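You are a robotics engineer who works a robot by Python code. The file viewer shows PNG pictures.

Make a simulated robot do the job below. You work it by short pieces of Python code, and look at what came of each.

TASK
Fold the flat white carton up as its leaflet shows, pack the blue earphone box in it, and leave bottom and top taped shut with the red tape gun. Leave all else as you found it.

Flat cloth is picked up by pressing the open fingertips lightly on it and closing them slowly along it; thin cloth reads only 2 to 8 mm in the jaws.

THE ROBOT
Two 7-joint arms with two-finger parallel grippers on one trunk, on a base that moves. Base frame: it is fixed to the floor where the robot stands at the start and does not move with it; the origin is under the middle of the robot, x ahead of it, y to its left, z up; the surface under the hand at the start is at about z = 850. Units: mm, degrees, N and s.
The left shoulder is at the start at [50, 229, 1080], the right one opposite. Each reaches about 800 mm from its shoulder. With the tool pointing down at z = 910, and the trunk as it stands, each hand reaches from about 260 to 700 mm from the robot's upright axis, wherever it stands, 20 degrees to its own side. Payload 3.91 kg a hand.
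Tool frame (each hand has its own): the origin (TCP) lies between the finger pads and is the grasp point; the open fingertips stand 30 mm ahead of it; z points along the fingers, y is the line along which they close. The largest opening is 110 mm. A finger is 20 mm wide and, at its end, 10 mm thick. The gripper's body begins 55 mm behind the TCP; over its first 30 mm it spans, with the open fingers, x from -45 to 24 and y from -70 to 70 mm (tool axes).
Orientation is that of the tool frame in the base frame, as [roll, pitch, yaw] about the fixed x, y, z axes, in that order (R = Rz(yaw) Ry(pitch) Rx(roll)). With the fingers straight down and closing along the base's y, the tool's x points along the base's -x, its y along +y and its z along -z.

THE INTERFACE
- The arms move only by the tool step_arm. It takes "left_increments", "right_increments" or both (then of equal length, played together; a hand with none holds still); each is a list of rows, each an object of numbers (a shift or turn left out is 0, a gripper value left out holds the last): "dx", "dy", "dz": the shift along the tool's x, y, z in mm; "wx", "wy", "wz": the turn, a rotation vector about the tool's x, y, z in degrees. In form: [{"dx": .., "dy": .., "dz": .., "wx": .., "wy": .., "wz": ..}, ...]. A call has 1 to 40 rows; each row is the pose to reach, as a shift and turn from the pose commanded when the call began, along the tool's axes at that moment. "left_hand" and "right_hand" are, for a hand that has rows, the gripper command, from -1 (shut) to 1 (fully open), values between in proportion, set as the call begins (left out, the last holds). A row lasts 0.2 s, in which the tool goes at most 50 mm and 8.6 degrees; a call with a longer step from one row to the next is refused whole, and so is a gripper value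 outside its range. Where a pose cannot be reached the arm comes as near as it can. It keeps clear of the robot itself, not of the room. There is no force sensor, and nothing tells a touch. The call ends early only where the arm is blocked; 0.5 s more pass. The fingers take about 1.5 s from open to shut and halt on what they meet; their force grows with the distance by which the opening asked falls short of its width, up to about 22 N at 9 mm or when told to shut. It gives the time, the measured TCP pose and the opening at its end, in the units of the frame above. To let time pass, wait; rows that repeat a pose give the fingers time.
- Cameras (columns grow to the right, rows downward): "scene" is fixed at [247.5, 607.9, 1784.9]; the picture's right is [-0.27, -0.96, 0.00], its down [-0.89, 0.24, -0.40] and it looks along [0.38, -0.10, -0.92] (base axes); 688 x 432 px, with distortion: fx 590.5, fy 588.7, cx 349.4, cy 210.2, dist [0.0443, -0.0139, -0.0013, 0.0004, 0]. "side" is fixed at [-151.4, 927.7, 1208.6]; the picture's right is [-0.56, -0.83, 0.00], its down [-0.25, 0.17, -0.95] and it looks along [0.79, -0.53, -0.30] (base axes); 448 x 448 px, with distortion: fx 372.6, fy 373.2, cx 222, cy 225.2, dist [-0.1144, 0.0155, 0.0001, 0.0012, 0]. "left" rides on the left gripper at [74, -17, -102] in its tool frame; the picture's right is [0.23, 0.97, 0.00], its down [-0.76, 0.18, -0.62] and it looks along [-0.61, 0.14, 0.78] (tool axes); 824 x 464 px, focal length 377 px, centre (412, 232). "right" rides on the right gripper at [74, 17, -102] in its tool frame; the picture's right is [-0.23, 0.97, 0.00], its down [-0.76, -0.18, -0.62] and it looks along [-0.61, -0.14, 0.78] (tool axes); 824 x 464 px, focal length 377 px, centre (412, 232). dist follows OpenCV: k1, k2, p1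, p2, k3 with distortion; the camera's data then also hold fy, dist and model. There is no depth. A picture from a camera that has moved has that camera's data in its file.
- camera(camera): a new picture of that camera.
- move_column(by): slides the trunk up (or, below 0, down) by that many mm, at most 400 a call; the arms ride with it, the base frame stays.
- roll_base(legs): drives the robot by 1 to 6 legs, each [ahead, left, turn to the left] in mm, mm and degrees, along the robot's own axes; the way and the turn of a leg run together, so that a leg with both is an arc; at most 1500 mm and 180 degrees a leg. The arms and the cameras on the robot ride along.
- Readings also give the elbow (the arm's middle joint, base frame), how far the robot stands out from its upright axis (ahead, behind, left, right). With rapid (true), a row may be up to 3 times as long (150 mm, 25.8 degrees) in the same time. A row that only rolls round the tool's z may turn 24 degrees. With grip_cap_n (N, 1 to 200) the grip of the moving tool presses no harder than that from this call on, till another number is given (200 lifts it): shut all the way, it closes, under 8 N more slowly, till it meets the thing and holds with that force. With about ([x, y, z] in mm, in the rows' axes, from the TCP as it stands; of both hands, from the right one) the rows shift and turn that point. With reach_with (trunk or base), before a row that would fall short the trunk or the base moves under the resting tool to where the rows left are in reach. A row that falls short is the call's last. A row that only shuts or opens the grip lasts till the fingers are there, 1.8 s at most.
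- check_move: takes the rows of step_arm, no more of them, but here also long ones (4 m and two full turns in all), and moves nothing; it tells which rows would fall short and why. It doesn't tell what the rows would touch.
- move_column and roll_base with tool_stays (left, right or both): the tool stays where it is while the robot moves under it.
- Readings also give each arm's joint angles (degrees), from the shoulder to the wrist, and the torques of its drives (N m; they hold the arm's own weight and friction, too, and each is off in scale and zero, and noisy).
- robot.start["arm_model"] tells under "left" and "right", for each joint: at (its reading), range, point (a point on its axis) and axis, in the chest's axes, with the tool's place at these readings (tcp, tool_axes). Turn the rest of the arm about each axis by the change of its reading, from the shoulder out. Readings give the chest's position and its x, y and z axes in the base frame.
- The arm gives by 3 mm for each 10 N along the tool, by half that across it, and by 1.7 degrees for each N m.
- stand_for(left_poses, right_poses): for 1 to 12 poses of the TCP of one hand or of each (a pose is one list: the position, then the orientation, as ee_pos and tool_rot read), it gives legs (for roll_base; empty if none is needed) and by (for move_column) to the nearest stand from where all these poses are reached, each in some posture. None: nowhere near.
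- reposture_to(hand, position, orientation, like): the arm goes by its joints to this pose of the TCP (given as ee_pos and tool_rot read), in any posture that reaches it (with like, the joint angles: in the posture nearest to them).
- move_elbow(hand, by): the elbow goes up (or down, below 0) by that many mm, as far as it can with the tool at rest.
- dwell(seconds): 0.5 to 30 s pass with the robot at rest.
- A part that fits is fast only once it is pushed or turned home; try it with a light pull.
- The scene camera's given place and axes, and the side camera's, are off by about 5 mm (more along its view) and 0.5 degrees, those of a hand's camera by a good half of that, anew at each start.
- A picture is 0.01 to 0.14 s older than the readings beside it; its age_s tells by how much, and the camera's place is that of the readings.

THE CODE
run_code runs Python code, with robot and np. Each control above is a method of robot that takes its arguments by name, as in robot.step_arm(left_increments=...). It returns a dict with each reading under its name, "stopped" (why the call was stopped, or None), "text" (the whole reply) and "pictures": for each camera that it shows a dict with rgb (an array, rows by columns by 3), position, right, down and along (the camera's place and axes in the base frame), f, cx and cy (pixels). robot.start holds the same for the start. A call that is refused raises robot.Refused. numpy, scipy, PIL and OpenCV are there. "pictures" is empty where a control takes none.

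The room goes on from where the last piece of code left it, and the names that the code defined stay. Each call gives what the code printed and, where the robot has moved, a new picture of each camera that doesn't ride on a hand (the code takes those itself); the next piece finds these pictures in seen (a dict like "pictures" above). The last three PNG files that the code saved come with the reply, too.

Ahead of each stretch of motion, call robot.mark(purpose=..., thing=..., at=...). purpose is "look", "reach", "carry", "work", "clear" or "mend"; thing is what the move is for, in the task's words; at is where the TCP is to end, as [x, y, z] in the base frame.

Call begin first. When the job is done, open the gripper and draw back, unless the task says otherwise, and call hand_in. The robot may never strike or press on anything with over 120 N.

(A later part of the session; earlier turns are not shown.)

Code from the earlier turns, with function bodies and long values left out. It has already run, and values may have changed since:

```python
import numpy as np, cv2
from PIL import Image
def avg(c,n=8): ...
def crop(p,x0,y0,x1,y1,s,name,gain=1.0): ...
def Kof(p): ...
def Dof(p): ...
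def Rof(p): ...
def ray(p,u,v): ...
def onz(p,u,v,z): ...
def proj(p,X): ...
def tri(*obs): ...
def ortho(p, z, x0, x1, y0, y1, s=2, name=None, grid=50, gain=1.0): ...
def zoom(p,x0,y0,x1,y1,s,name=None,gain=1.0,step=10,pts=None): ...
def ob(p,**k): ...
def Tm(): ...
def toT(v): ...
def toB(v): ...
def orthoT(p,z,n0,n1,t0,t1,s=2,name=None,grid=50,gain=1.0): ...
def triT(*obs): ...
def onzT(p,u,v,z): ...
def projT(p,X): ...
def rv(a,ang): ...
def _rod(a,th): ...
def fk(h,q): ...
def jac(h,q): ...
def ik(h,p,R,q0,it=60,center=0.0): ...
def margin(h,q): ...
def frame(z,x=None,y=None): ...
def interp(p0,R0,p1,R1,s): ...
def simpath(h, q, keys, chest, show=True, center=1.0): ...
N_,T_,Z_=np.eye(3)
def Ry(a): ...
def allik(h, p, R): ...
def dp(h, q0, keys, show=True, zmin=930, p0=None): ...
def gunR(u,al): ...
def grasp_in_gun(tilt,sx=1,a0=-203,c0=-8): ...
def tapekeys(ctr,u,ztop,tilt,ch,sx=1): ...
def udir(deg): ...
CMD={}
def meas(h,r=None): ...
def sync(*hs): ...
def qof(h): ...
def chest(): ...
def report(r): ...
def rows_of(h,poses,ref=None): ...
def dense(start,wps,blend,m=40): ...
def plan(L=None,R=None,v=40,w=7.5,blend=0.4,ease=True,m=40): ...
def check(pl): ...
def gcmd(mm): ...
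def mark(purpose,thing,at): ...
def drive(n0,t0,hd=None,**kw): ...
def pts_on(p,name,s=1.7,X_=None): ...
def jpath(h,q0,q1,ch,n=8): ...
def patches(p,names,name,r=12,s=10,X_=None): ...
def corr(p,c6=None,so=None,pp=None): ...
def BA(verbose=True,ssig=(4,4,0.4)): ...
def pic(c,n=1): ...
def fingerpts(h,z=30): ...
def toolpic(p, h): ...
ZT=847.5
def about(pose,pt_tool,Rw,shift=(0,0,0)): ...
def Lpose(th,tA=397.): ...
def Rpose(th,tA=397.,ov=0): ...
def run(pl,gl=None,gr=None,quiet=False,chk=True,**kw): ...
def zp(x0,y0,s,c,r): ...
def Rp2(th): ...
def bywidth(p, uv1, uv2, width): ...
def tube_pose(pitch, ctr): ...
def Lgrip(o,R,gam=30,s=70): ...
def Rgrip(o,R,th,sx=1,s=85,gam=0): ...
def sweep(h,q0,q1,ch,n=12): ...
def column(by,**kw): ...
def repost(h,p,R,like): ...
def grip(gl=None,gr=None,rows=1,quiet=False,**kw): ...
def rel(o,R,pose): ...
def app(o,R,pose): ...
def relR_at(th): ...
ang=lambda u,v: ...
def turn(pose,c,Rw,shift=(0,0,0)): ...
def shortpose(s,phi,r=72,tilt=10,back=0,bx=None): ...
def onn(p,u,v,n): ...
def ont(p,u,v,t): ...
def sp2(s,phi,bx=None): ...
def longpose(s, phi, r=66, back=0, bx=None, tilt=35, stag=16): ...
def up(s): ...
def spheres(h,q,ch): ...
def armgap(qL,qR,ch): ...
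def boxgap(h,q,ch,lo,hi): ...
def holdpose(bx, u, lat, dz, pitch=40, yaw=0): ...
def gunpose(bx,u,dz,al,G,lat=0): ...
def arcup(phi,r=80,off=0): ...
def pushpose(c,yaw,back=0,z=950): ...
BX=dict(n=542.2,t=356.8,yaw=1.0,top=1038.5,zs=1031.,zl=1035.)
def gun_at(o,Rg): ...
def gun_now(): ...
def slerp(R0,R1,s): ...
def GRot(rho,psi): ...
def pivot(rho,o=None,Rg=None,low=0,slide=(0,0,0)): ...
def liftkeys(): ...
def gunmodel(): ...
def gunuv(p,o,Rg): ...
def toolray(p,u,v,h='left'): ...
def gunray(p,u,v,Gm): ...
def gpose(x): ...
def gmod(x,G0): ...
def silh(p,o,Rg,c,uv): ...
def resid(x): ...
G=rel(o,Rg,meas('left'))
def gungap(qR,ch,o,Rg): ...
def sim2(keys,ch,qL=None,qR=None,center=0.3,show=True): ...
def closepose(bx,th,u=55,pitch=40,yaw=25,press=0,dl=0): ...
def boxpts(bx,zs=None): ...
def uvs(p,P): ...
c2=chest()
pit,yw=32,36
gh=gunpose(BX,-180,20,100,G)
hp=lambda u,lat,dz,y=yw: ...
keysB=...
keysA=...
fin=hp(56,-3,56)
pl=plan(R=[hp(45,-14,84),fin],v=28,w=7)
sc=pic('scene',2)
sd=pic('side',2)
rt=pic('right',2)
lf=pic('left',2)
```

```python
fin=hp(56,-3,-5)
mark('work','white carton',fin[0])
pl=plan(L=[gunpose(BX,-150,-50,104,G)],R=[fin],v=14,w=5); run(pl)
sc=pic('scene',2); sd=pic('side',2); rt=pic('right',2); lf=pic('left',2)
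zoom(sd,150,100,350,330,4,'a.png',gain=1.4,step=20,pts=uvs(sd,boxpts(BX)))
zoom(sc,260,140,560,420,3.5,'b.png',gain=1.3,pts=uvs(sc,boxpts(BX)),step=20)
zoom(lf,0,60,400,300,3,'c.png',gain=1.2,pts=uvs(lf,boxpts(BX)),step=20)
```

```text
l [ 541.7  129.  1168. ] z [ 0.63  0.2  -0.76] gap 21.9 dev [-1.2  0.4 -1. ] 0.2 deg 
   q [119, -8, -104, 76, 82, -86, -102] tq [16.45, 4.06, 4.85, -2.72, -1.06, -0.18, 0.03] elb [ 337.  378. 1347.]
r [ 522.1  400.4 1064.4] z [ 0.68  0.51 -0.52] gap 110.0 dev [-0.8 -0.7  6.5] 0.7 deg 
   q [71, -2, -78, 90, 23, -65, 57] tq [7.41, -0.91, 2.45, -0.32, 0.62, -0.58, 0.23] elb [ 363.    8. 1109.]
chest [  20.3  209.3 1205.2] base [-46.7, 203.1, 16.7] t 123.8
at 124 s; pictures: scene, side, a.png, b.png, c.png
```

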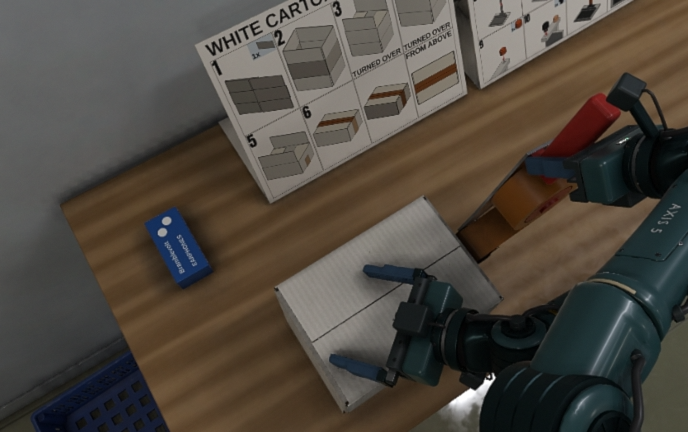

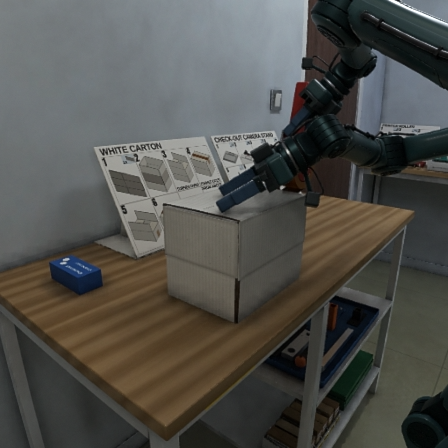

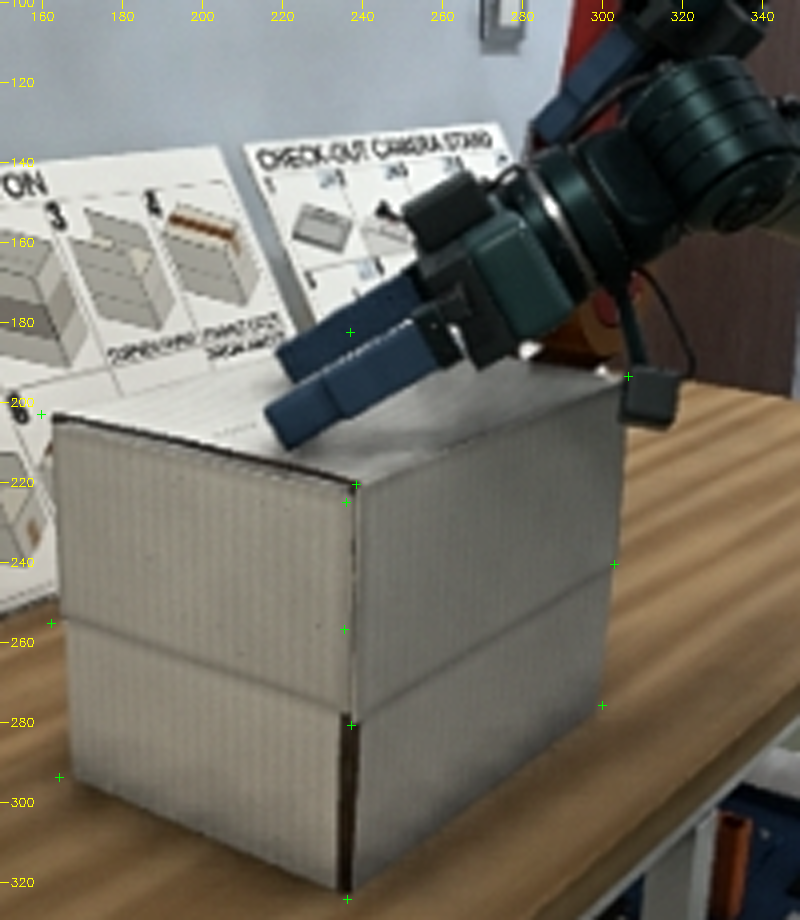

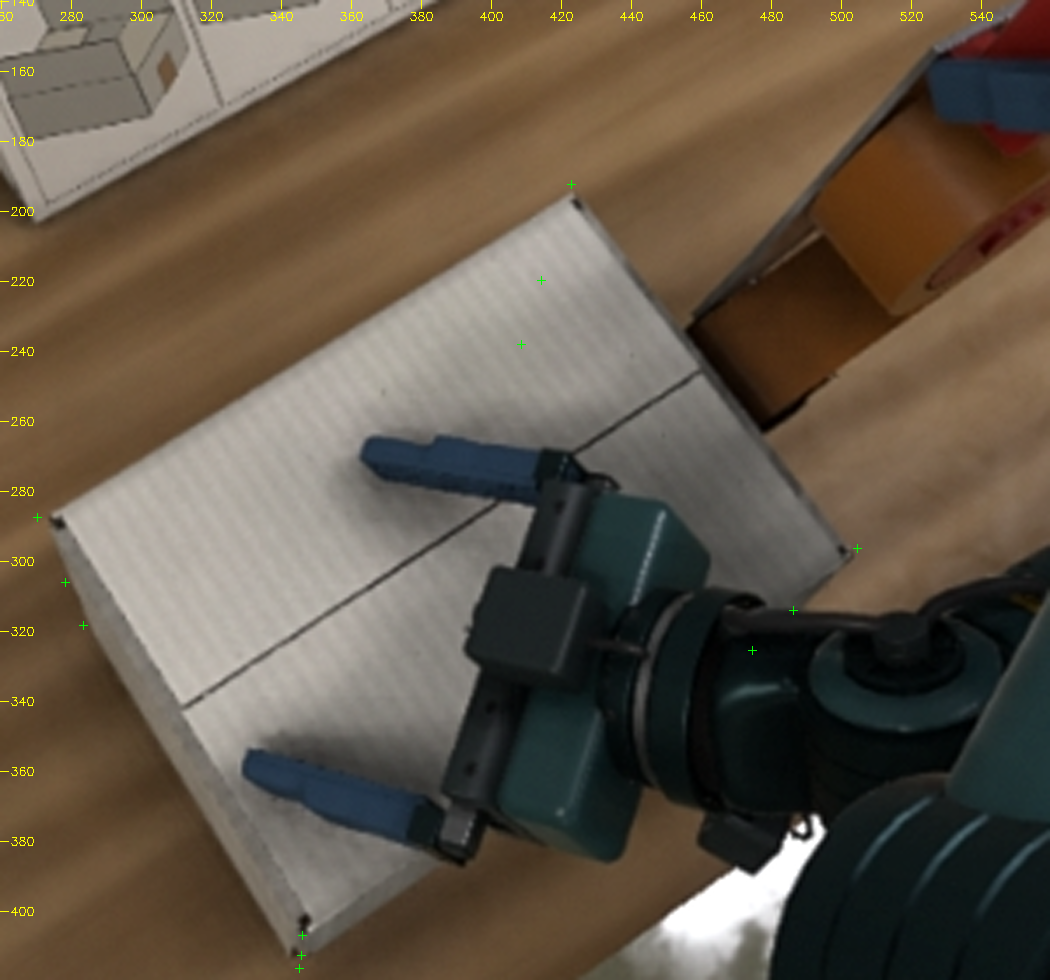

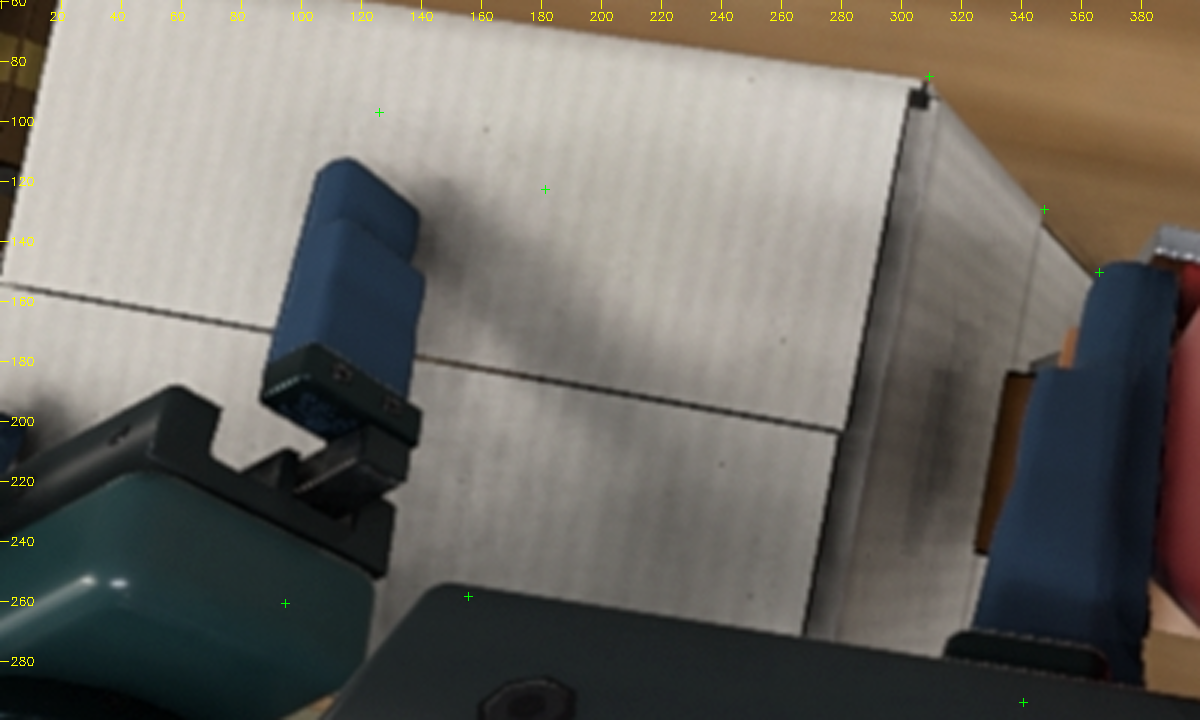

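```python
print('seam right',triT((lf,279.5,203),(sc,459.7,245.8)))
for z in (1038.5,1040): print(z,onzT(lf,279.5,203,z).round(1),onzT(lf,0,154.3,z).round(1),onzT(sc,459.7,245.8,z).round(1),onzT(sc,312.8,341.3,z).round(1))
print('wall edge',onzT(lf,311.5,92,1031).round(1),onzT(lf,282.5,272,1031).round(1),onzT(lf,346,137,935).round(1),onzT(lf,321,262,935).round(1))
o,Rg=gun_now(); print(o.round(1),Rg.round(3))
print('roller from scene',onzT(sc,456.5,233,o[2]).round(1),onzT(sc,478,263,o[2]).round(1))
```

```text
seam right (array([ 544.1,  240.1, 1035.3]), [1.2, 1.2])
1038.5 [ 545.1  238.9 1038.5] [ 542.2  469.1 1038.5] [ 542.2  241.2 1038.5] [ 539.8  471.9 1038.5]
1040 [ 545.1  238.2 1040. ] [ 542.2  467.1 1040. ] [ 542.   241.7 1040. ] [ 539.5  472.  1040. ]
wall edge [ 630.2  235.  1031. ] [ 496.3  230.  1031. ] [624.7 234.6 935. ] [498.8 235.1 935. ]
[545.1 207.7 987.5] [[-0.001 -0.015  1.   ]
 [ 0.242  0.97   0.015]
 [-0.97   0.242  0.002]]
roller from scene [569.4 214.8 987.5] [516.9 216.4 987.5]
at 124 s; pictures: none, as the robot has not moved
```

```python
BX.update(n=543.6,t=356.0,yaw=0.7)
gp_=lambda u,dz,al,lat=0: gunpose(BX,u,dz,al,G,lat)
mark('work','red tape gun',gp_(-68,8,92)[0])
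pl=plan(L=[gp_(-128,-56,105)],v=9,w=3); pl['left']+=[pl['left'][-1]]; run(pl)
o,Rg=gun_now(); print('roller',o.round(1))
lf=pic('left',2); zoom(lf,200,80,440,290,5,'a.png',gain=1.3,step=20,pts=gunuv(lf,o,Rg))
```

```text
l [ 543.4  143.7 1163.9] z [ 0.62  0.2  -0.76] gap 21.9 dev [ 1.3 -2.5  2.3] 0.8 deg 
   q [118, -4, -105, 79, 81, -86, -102] tq [15.54, 5.03, 4.17, -2.21, -1.06, -0.81, -0.47] elb [ 344.  392. 1342.]
r [ 522.9  399.7 1062.6] z [ 0.68  0.51 -0.52] gap 110.0 dev [ 0.  -1.4  4.7] 0.6 deg 
   q [71, -2, -78, 90, 23, -65, 57] tq [8.21, -1.44, 2.49, -0.43, 0.58, -0.42, 0.2] elb [ 363.    8. 1109.]
chest [  20.4  208.8 1205.2] base [-46.6, 203.0, 16.6] t 124.8
roller [545.9 223.  983.7]
at 125 s; pictures: scene, side, a.png
```

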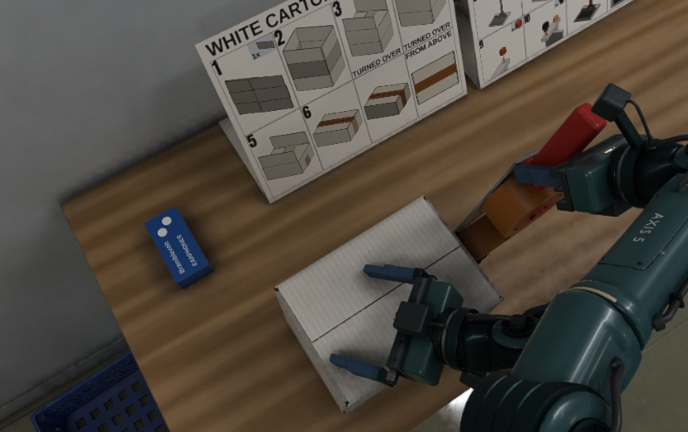

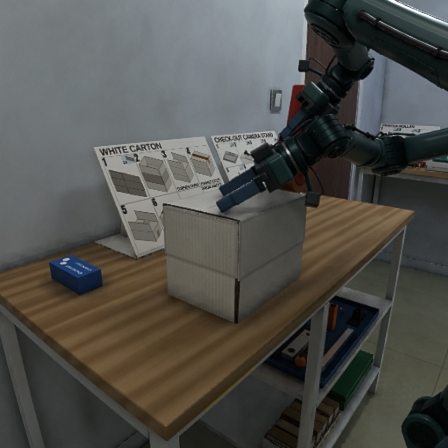

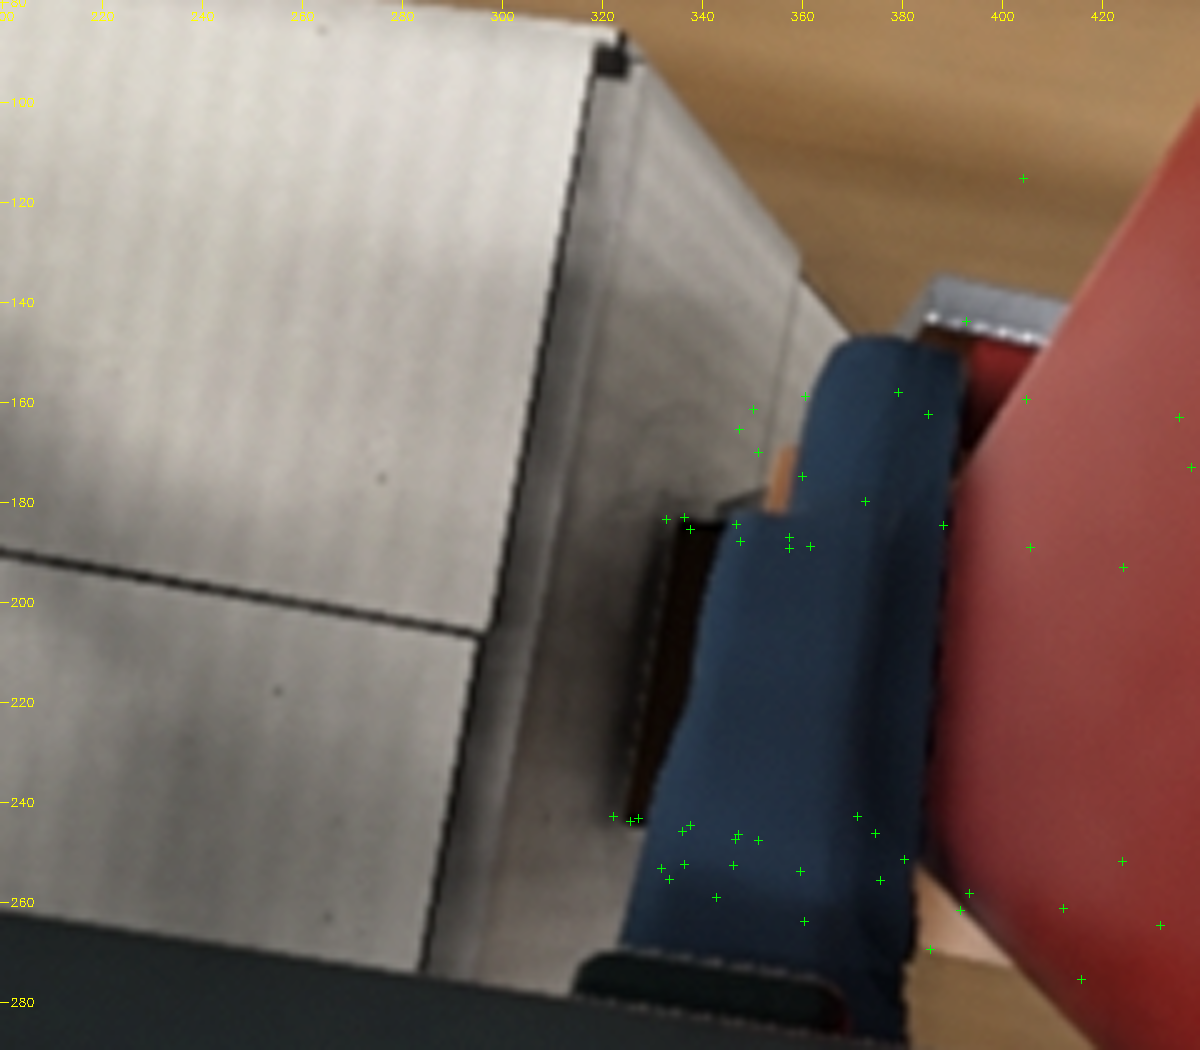

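```python
wp=[gp_(-125,-56,105),gp_(-125,-32,104),gp_(-125,-9,102),gp_(-122.5,-1,100),gp_(-117,5,98),gp_(-107,7,96),gp_(-68,7,92)]
pl=plan(L=wp,v=9,w=3,blend=0.3); pl['left']=[wp[0]]+pl['left']; print(len(pl['left']))
run(pl)
o,Rg=gun_now(); print('roller',o.round(1))
lf=pic('left',2); sc=pic('scene',2); sd=pic('side',2); rt=pic('right',2)
zoom(lf,140,80,460,290,4,'a.png',gain=1.3,step=20,pts=gunuv(lf,o,Rg))
zoom(sc,360,150,540,330,6,'b.png',gain=1.5,step=20)
Image.fromarray(np.clip(rt['rgb']*1.5,0,255).astype(np.uint8)).save('c.png')
```

```text
20
l [ 539.   247.6 1243.4] z [ 0.63  0.04 -0.78] gap 21.9 dev [-1.8 -1.   5. ] 0.6 deg 
   q [124, 20, -98, 95, 84, -83, -104] tq [12.31, 0.23, 5.13, -1.77, -0.3, 0.09, 0.11] elb [ 319.  523. 1371.]
r [ 522.7  400.1 1062.2] z [ 0.69  0.51 -0.52] gap 110.0 dev [-0.3 -1.   4.3] 0.7 deg 
   q [71, -2, -78, 90, 23, -65, 57] tq [8.59, -2.22, 2.98, 0.26, 0.46, -0.39, 0.28] elb [ 363.    8. 1109.]
chest [  20.1  209.2 1205.4] base [-46.7, 203.1, 16.7] t 129.3
roller [ 542.4  289.1 1050.9]
at 129 s; pictures: scene, side, a.png, b.png, c.png
```

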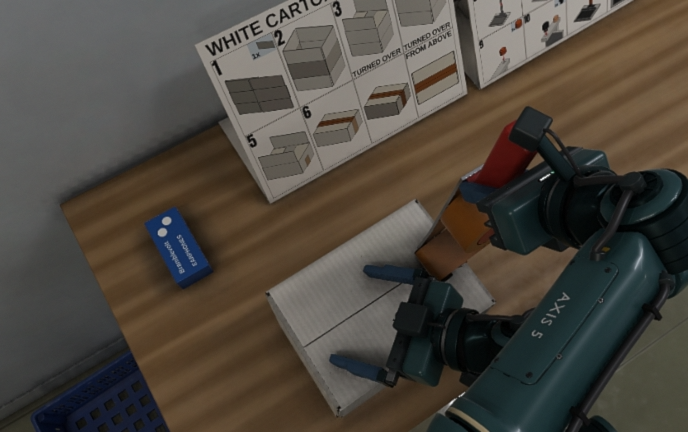

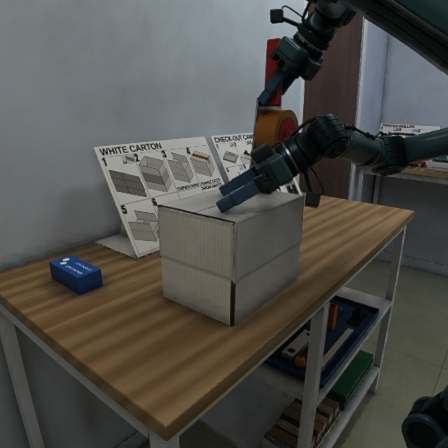

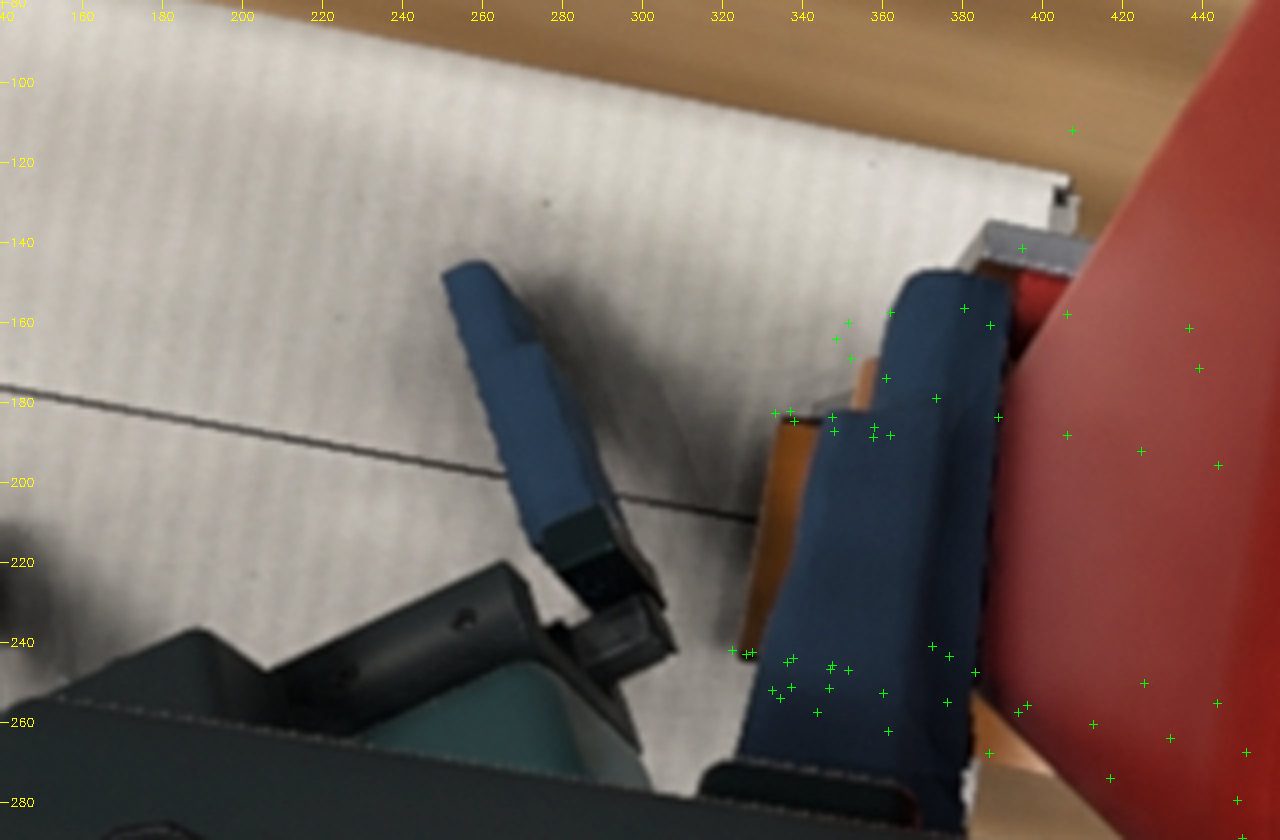

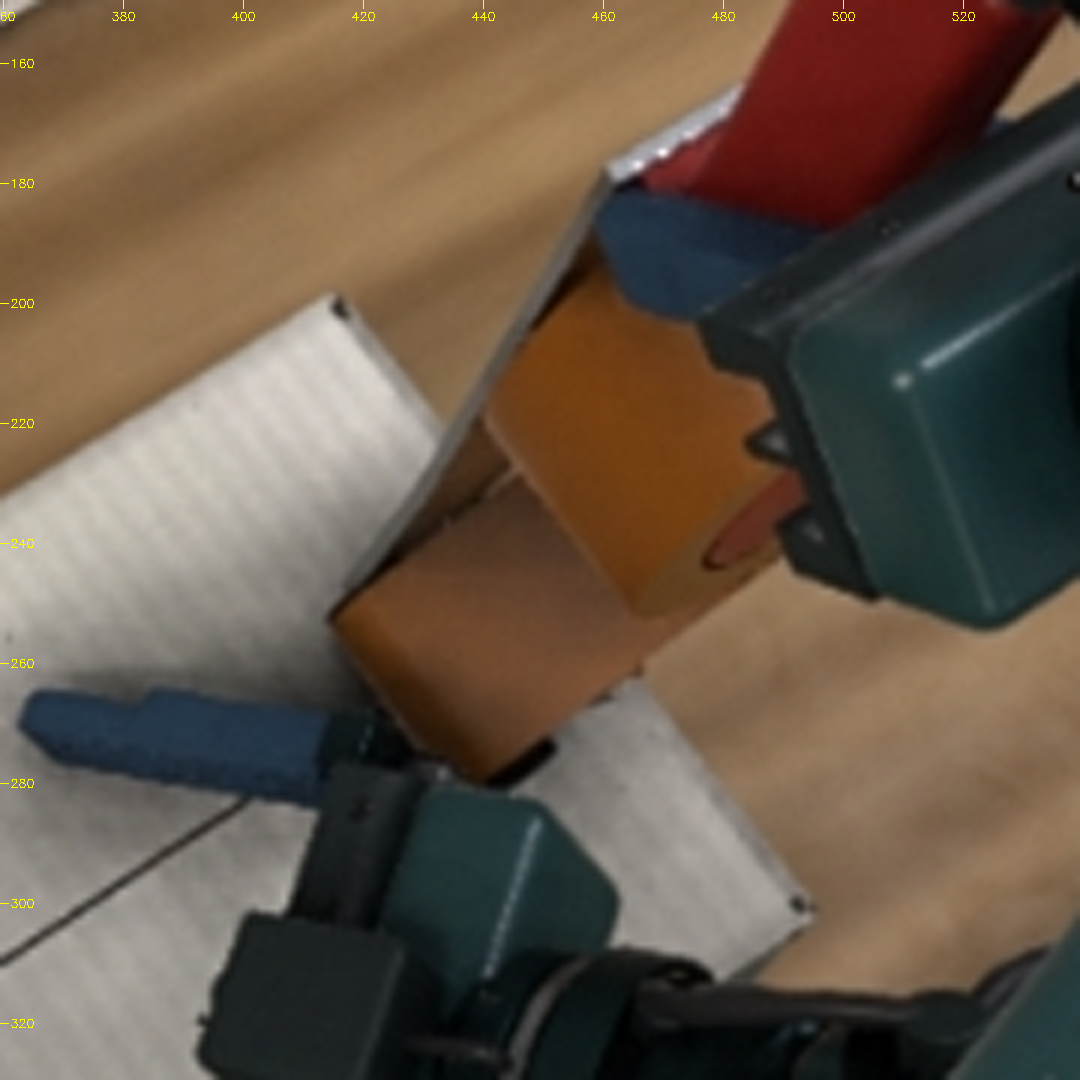

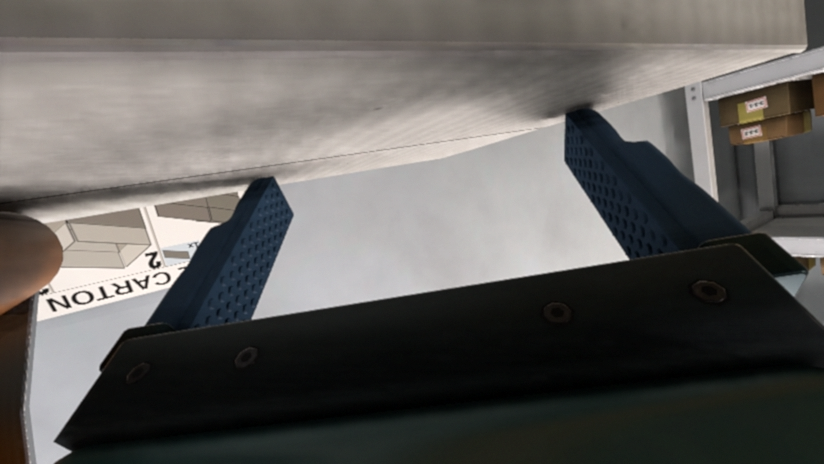

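```python
sc=pic('scene',6); sd=pic('side',4)
zoom(sc,435,240,485,290,18,'a.png',gain=1.6,step=10)
zoom(sd,230,160,320,230,12,'b.png',gain=1.6,step=10)
zoom(sc,255,185,515,425,4,'c.png',gain=1.3,step=20)
```

```text
at 129 s; pictures: a.png, b.png, c.png
```

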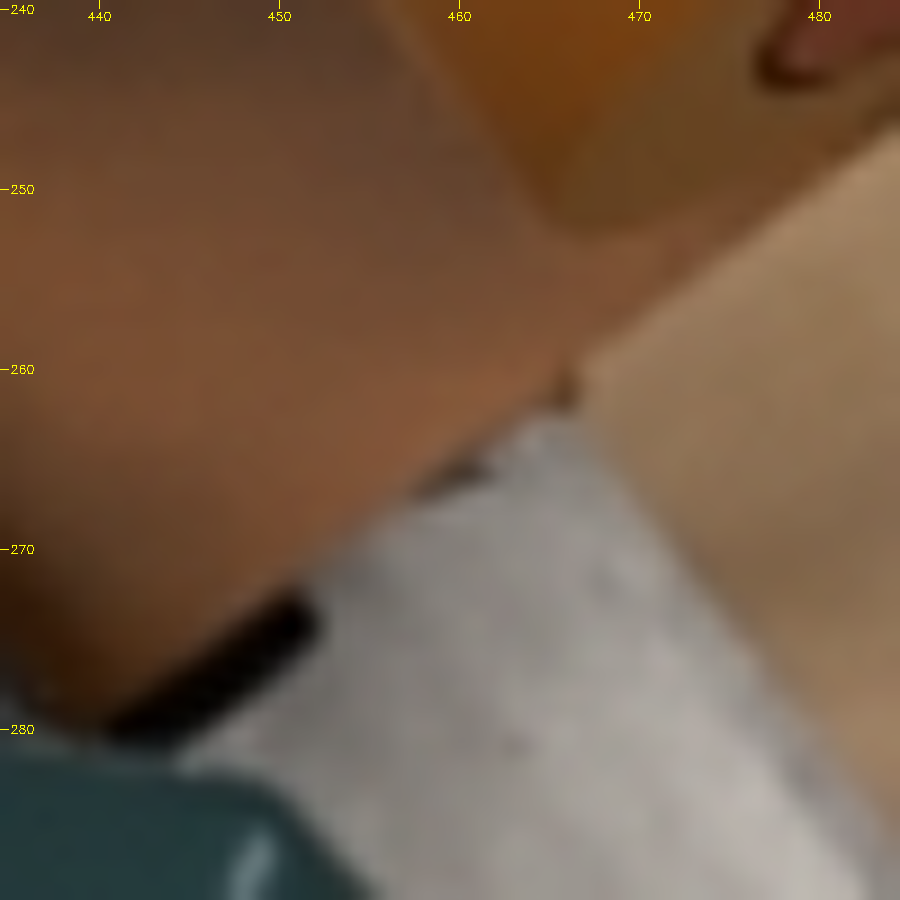

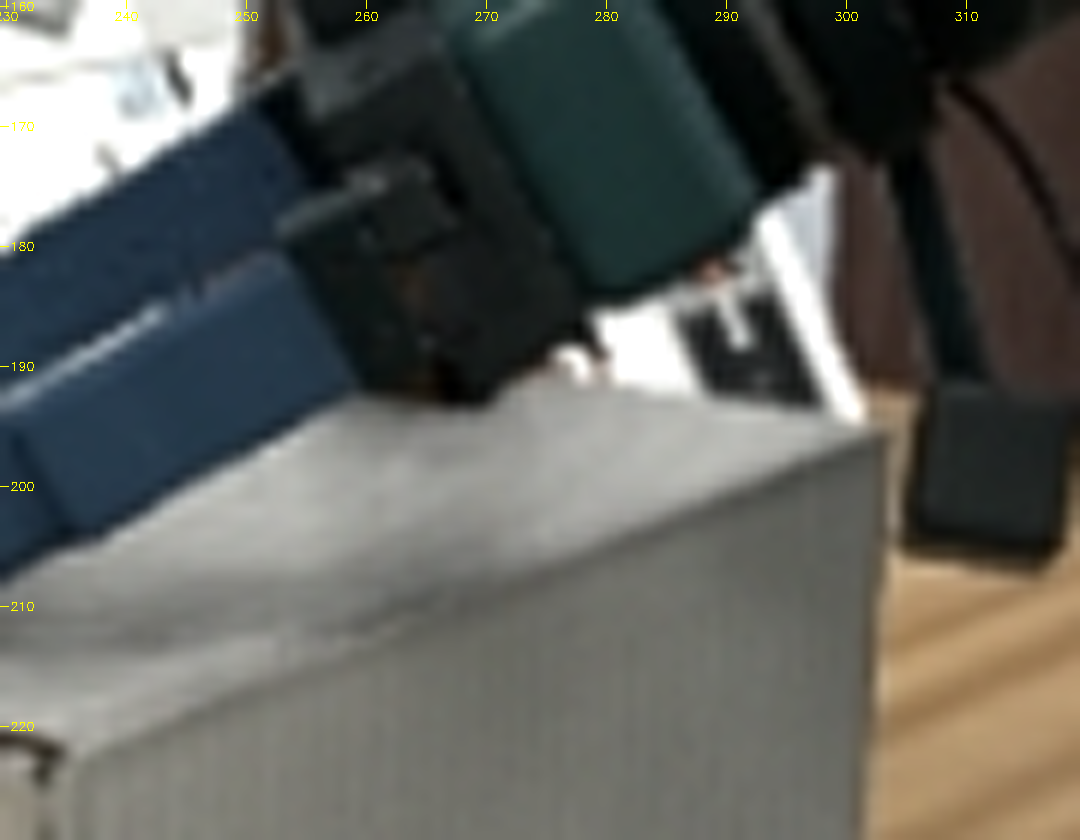

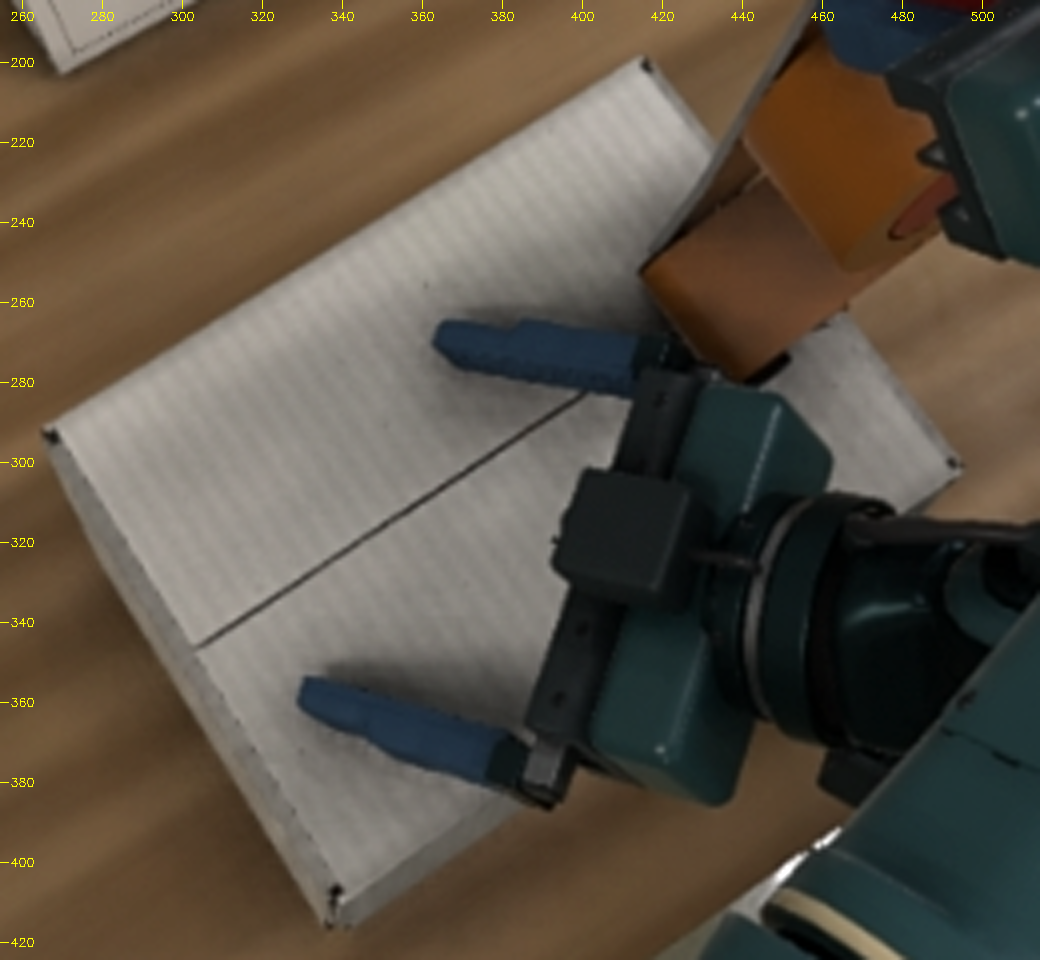

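```python
for z in (1038.5,): print(onzT(sc,304,346.3,z).round(1),onzT(sc,400,283,z).round(1),onzT(lf,140,176,z).round(1),onzT(lf,328,209.5,z).round(1), onzT(lf,402.5,128,z).round(1))
lane=np.array([(544+s*24,t,1039) for s in (-1,1) for t in (247,253,260,270,280,289)],float)
zoom(sc,420,215,490,290,12,'a.png',gain=1.6,step=10,pts=uvs(sc,lane))
zoom(sd,240,170,300,210,18,'b.png',gain=1.6,step=10,pts=uvs(sd,lane))
rt=pic('right',3); zoom(rt,0,150,140,330,6,'c.png',gain=2,step=20,pts=uvs(rt,lane))
```

```text
[ 540.4  484.3 1038.5] [ 542.9  337.4 1038.5] [ 542.7  457.9 1038.5] [ 545.2  303.3 1038.5] [ 628.3  253.6 1038.5]
at 129 s; pictures: a.png, b.png, c.png
```

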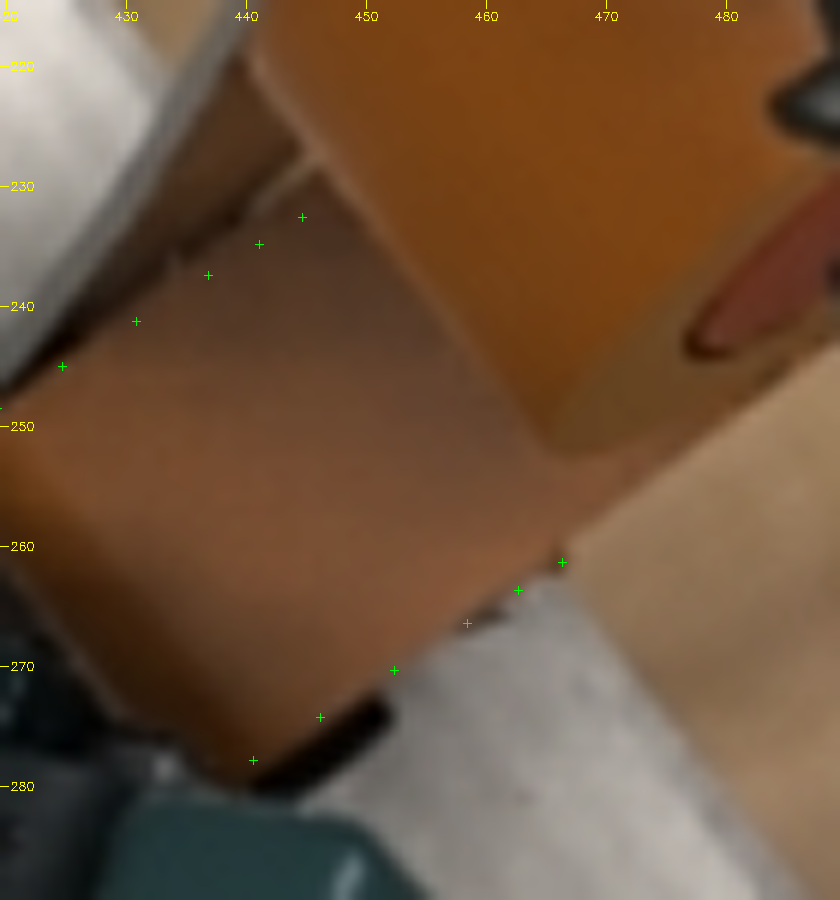

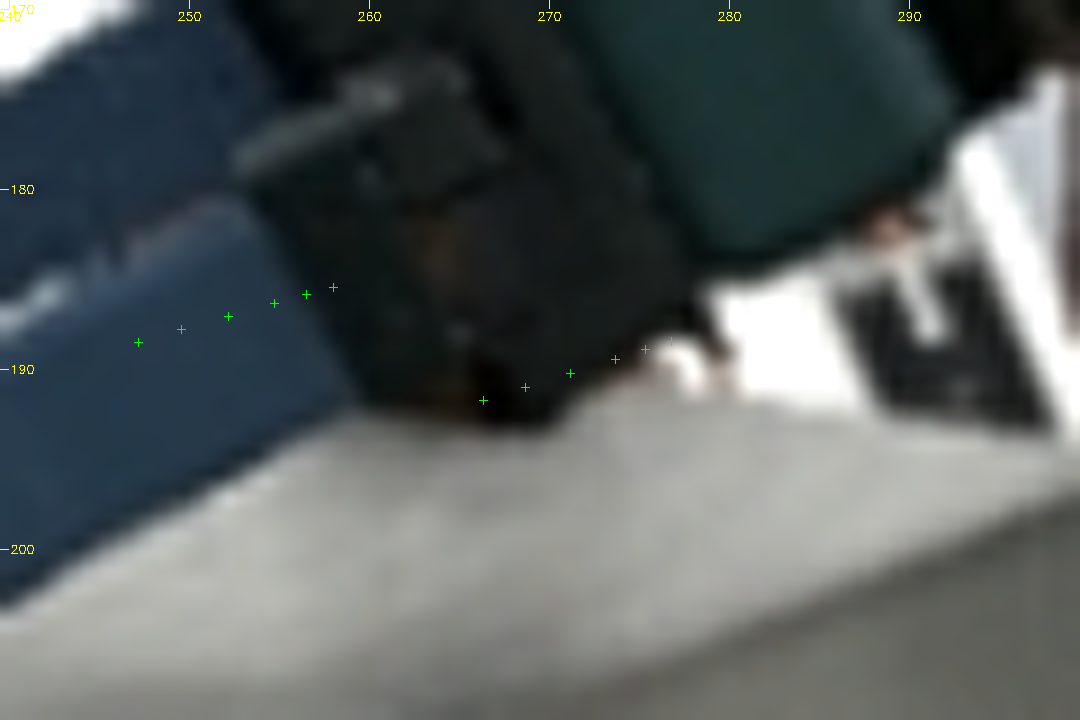

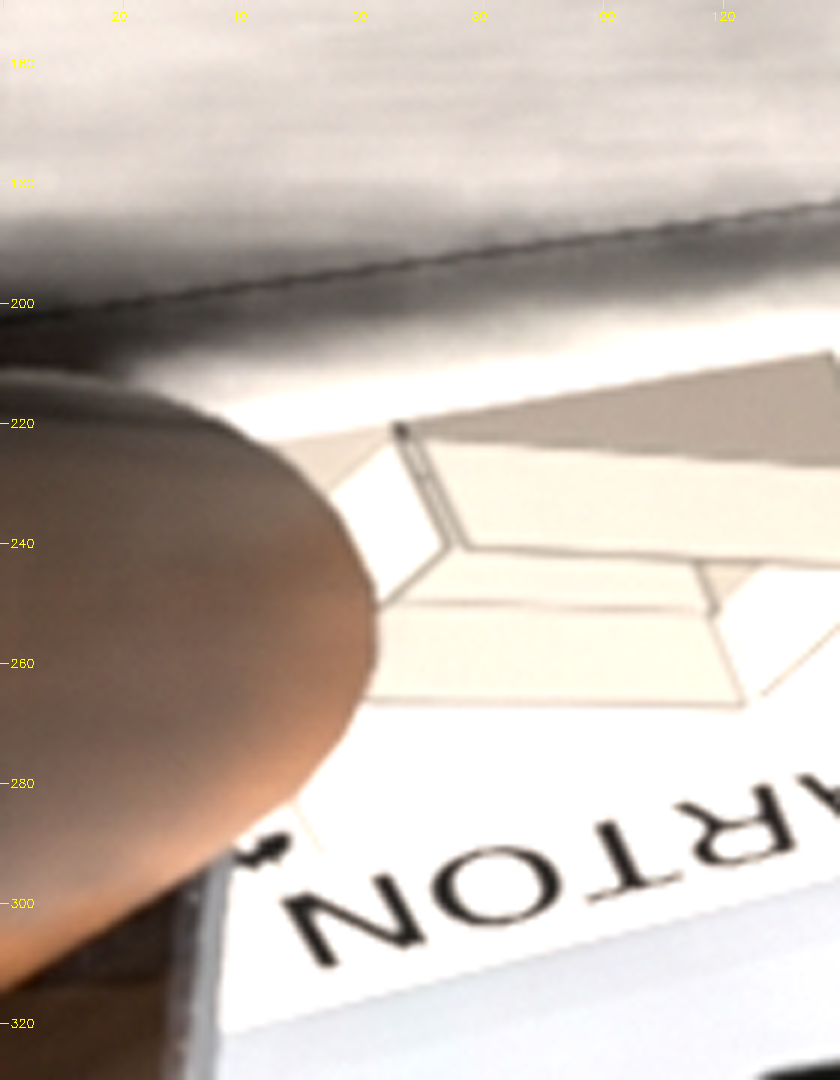

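```python
BX.update(n=544.0,t=369.0,yaw=0.9)
p0=CMD['right']; hold2=hp(35,-63,-9)
up1=(p0[0]+[-3,0,10],p0[1]); 
pl=plan(R=[up1,hp(40,-40,7),hp(36,-61,6),hold2],v=16,w=5,blend=0.35)
mark('work','white carton',hold2[0])
run(pl,gr=22)
mark('work','red tape gun',gp_(60,7,68)[0])
pl=plan(L=[gp_(-30,7.5,90),gp_(15,7.5,82),gp_(60,7.5,68)],v=18,w=4); run(pl)
o,Rg=gun_now(); print('roller',o.round(1))
lf=pic('left',2); sc=pic('scene',3); sd=pic('side',2); rt=pic('right',2)
zoom(lf,140,40,460,290,4,'a.png',gain=1.3,step=20,pts=gunuv(lf,o,Rg))
zoom(sc,255,185,515,425,4,'b.png',gain=1.5,step=20)
Image.fromarray(np.clip(rt['rgb']*1.5,0,255).astype(np.uint8)).save('c.png')
```

```text
l [ 537.   247.  1241.9] z [ 0.63  0.05 -0.78] gap 21.9 dev [-3.8 -1.5  3.5] 0.8 deg 
   q [124, 20, -98, 95, 84, -84, -104] tq [12.2, 0.8, 4.65, -1.63, -0.18, 0.14, 0.22] elb [ 321.  524. 1370.]
r [ 465.   390.6 1062.5] z [ 0.69  0.52 -0.51] gap 22.1 dev [ 0.7 -0.3  8.6] 1.3 deg 
   q [69, 0, -80, 103, 19, -74, 63] tq [4.94, -0.47, 0.29, -0.66, 1.46, -0.77, 0.26] elb [ 362.   -0. 1096.]
chest [  20.2  207.8 1204.1] base [-46.6, 203.1, 16.7] t 131.0
l [ 535.3  470.8 1242.8] z [ 0.63 -0.29 -0.72] gap 21.9 dev [-3.  -0.5  4.6] 0.4 deg 
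   q [119, 65, -93, 107, 94, -67, -126] tq [8.37, -3.44, 4.31, -0.83, -0.41, -0.02, -0.29] elb [ 200.  714. 1274.]
r [ 464.6  390.6 1062.5] z [ 0.69  0.52 -0.51] gap 22.1 dev [ 0.2 -0.4  8.6] 1.4 deg 
   q [69, 0, -80, 103, 19, -74, 63] tq [5.31, -0.86, 0.64, -0.78, 1.38, -0.72, 0.26] elb [ 362.    0. 1096.]
chest [  20.5  209.  1206.8] base [-46.7, 203.1, 16.7] t 134.1
roller [ 540.2  427.2 1050.8]
at 134 s; pictures: scene, side, a.png, b.png, c.png
```

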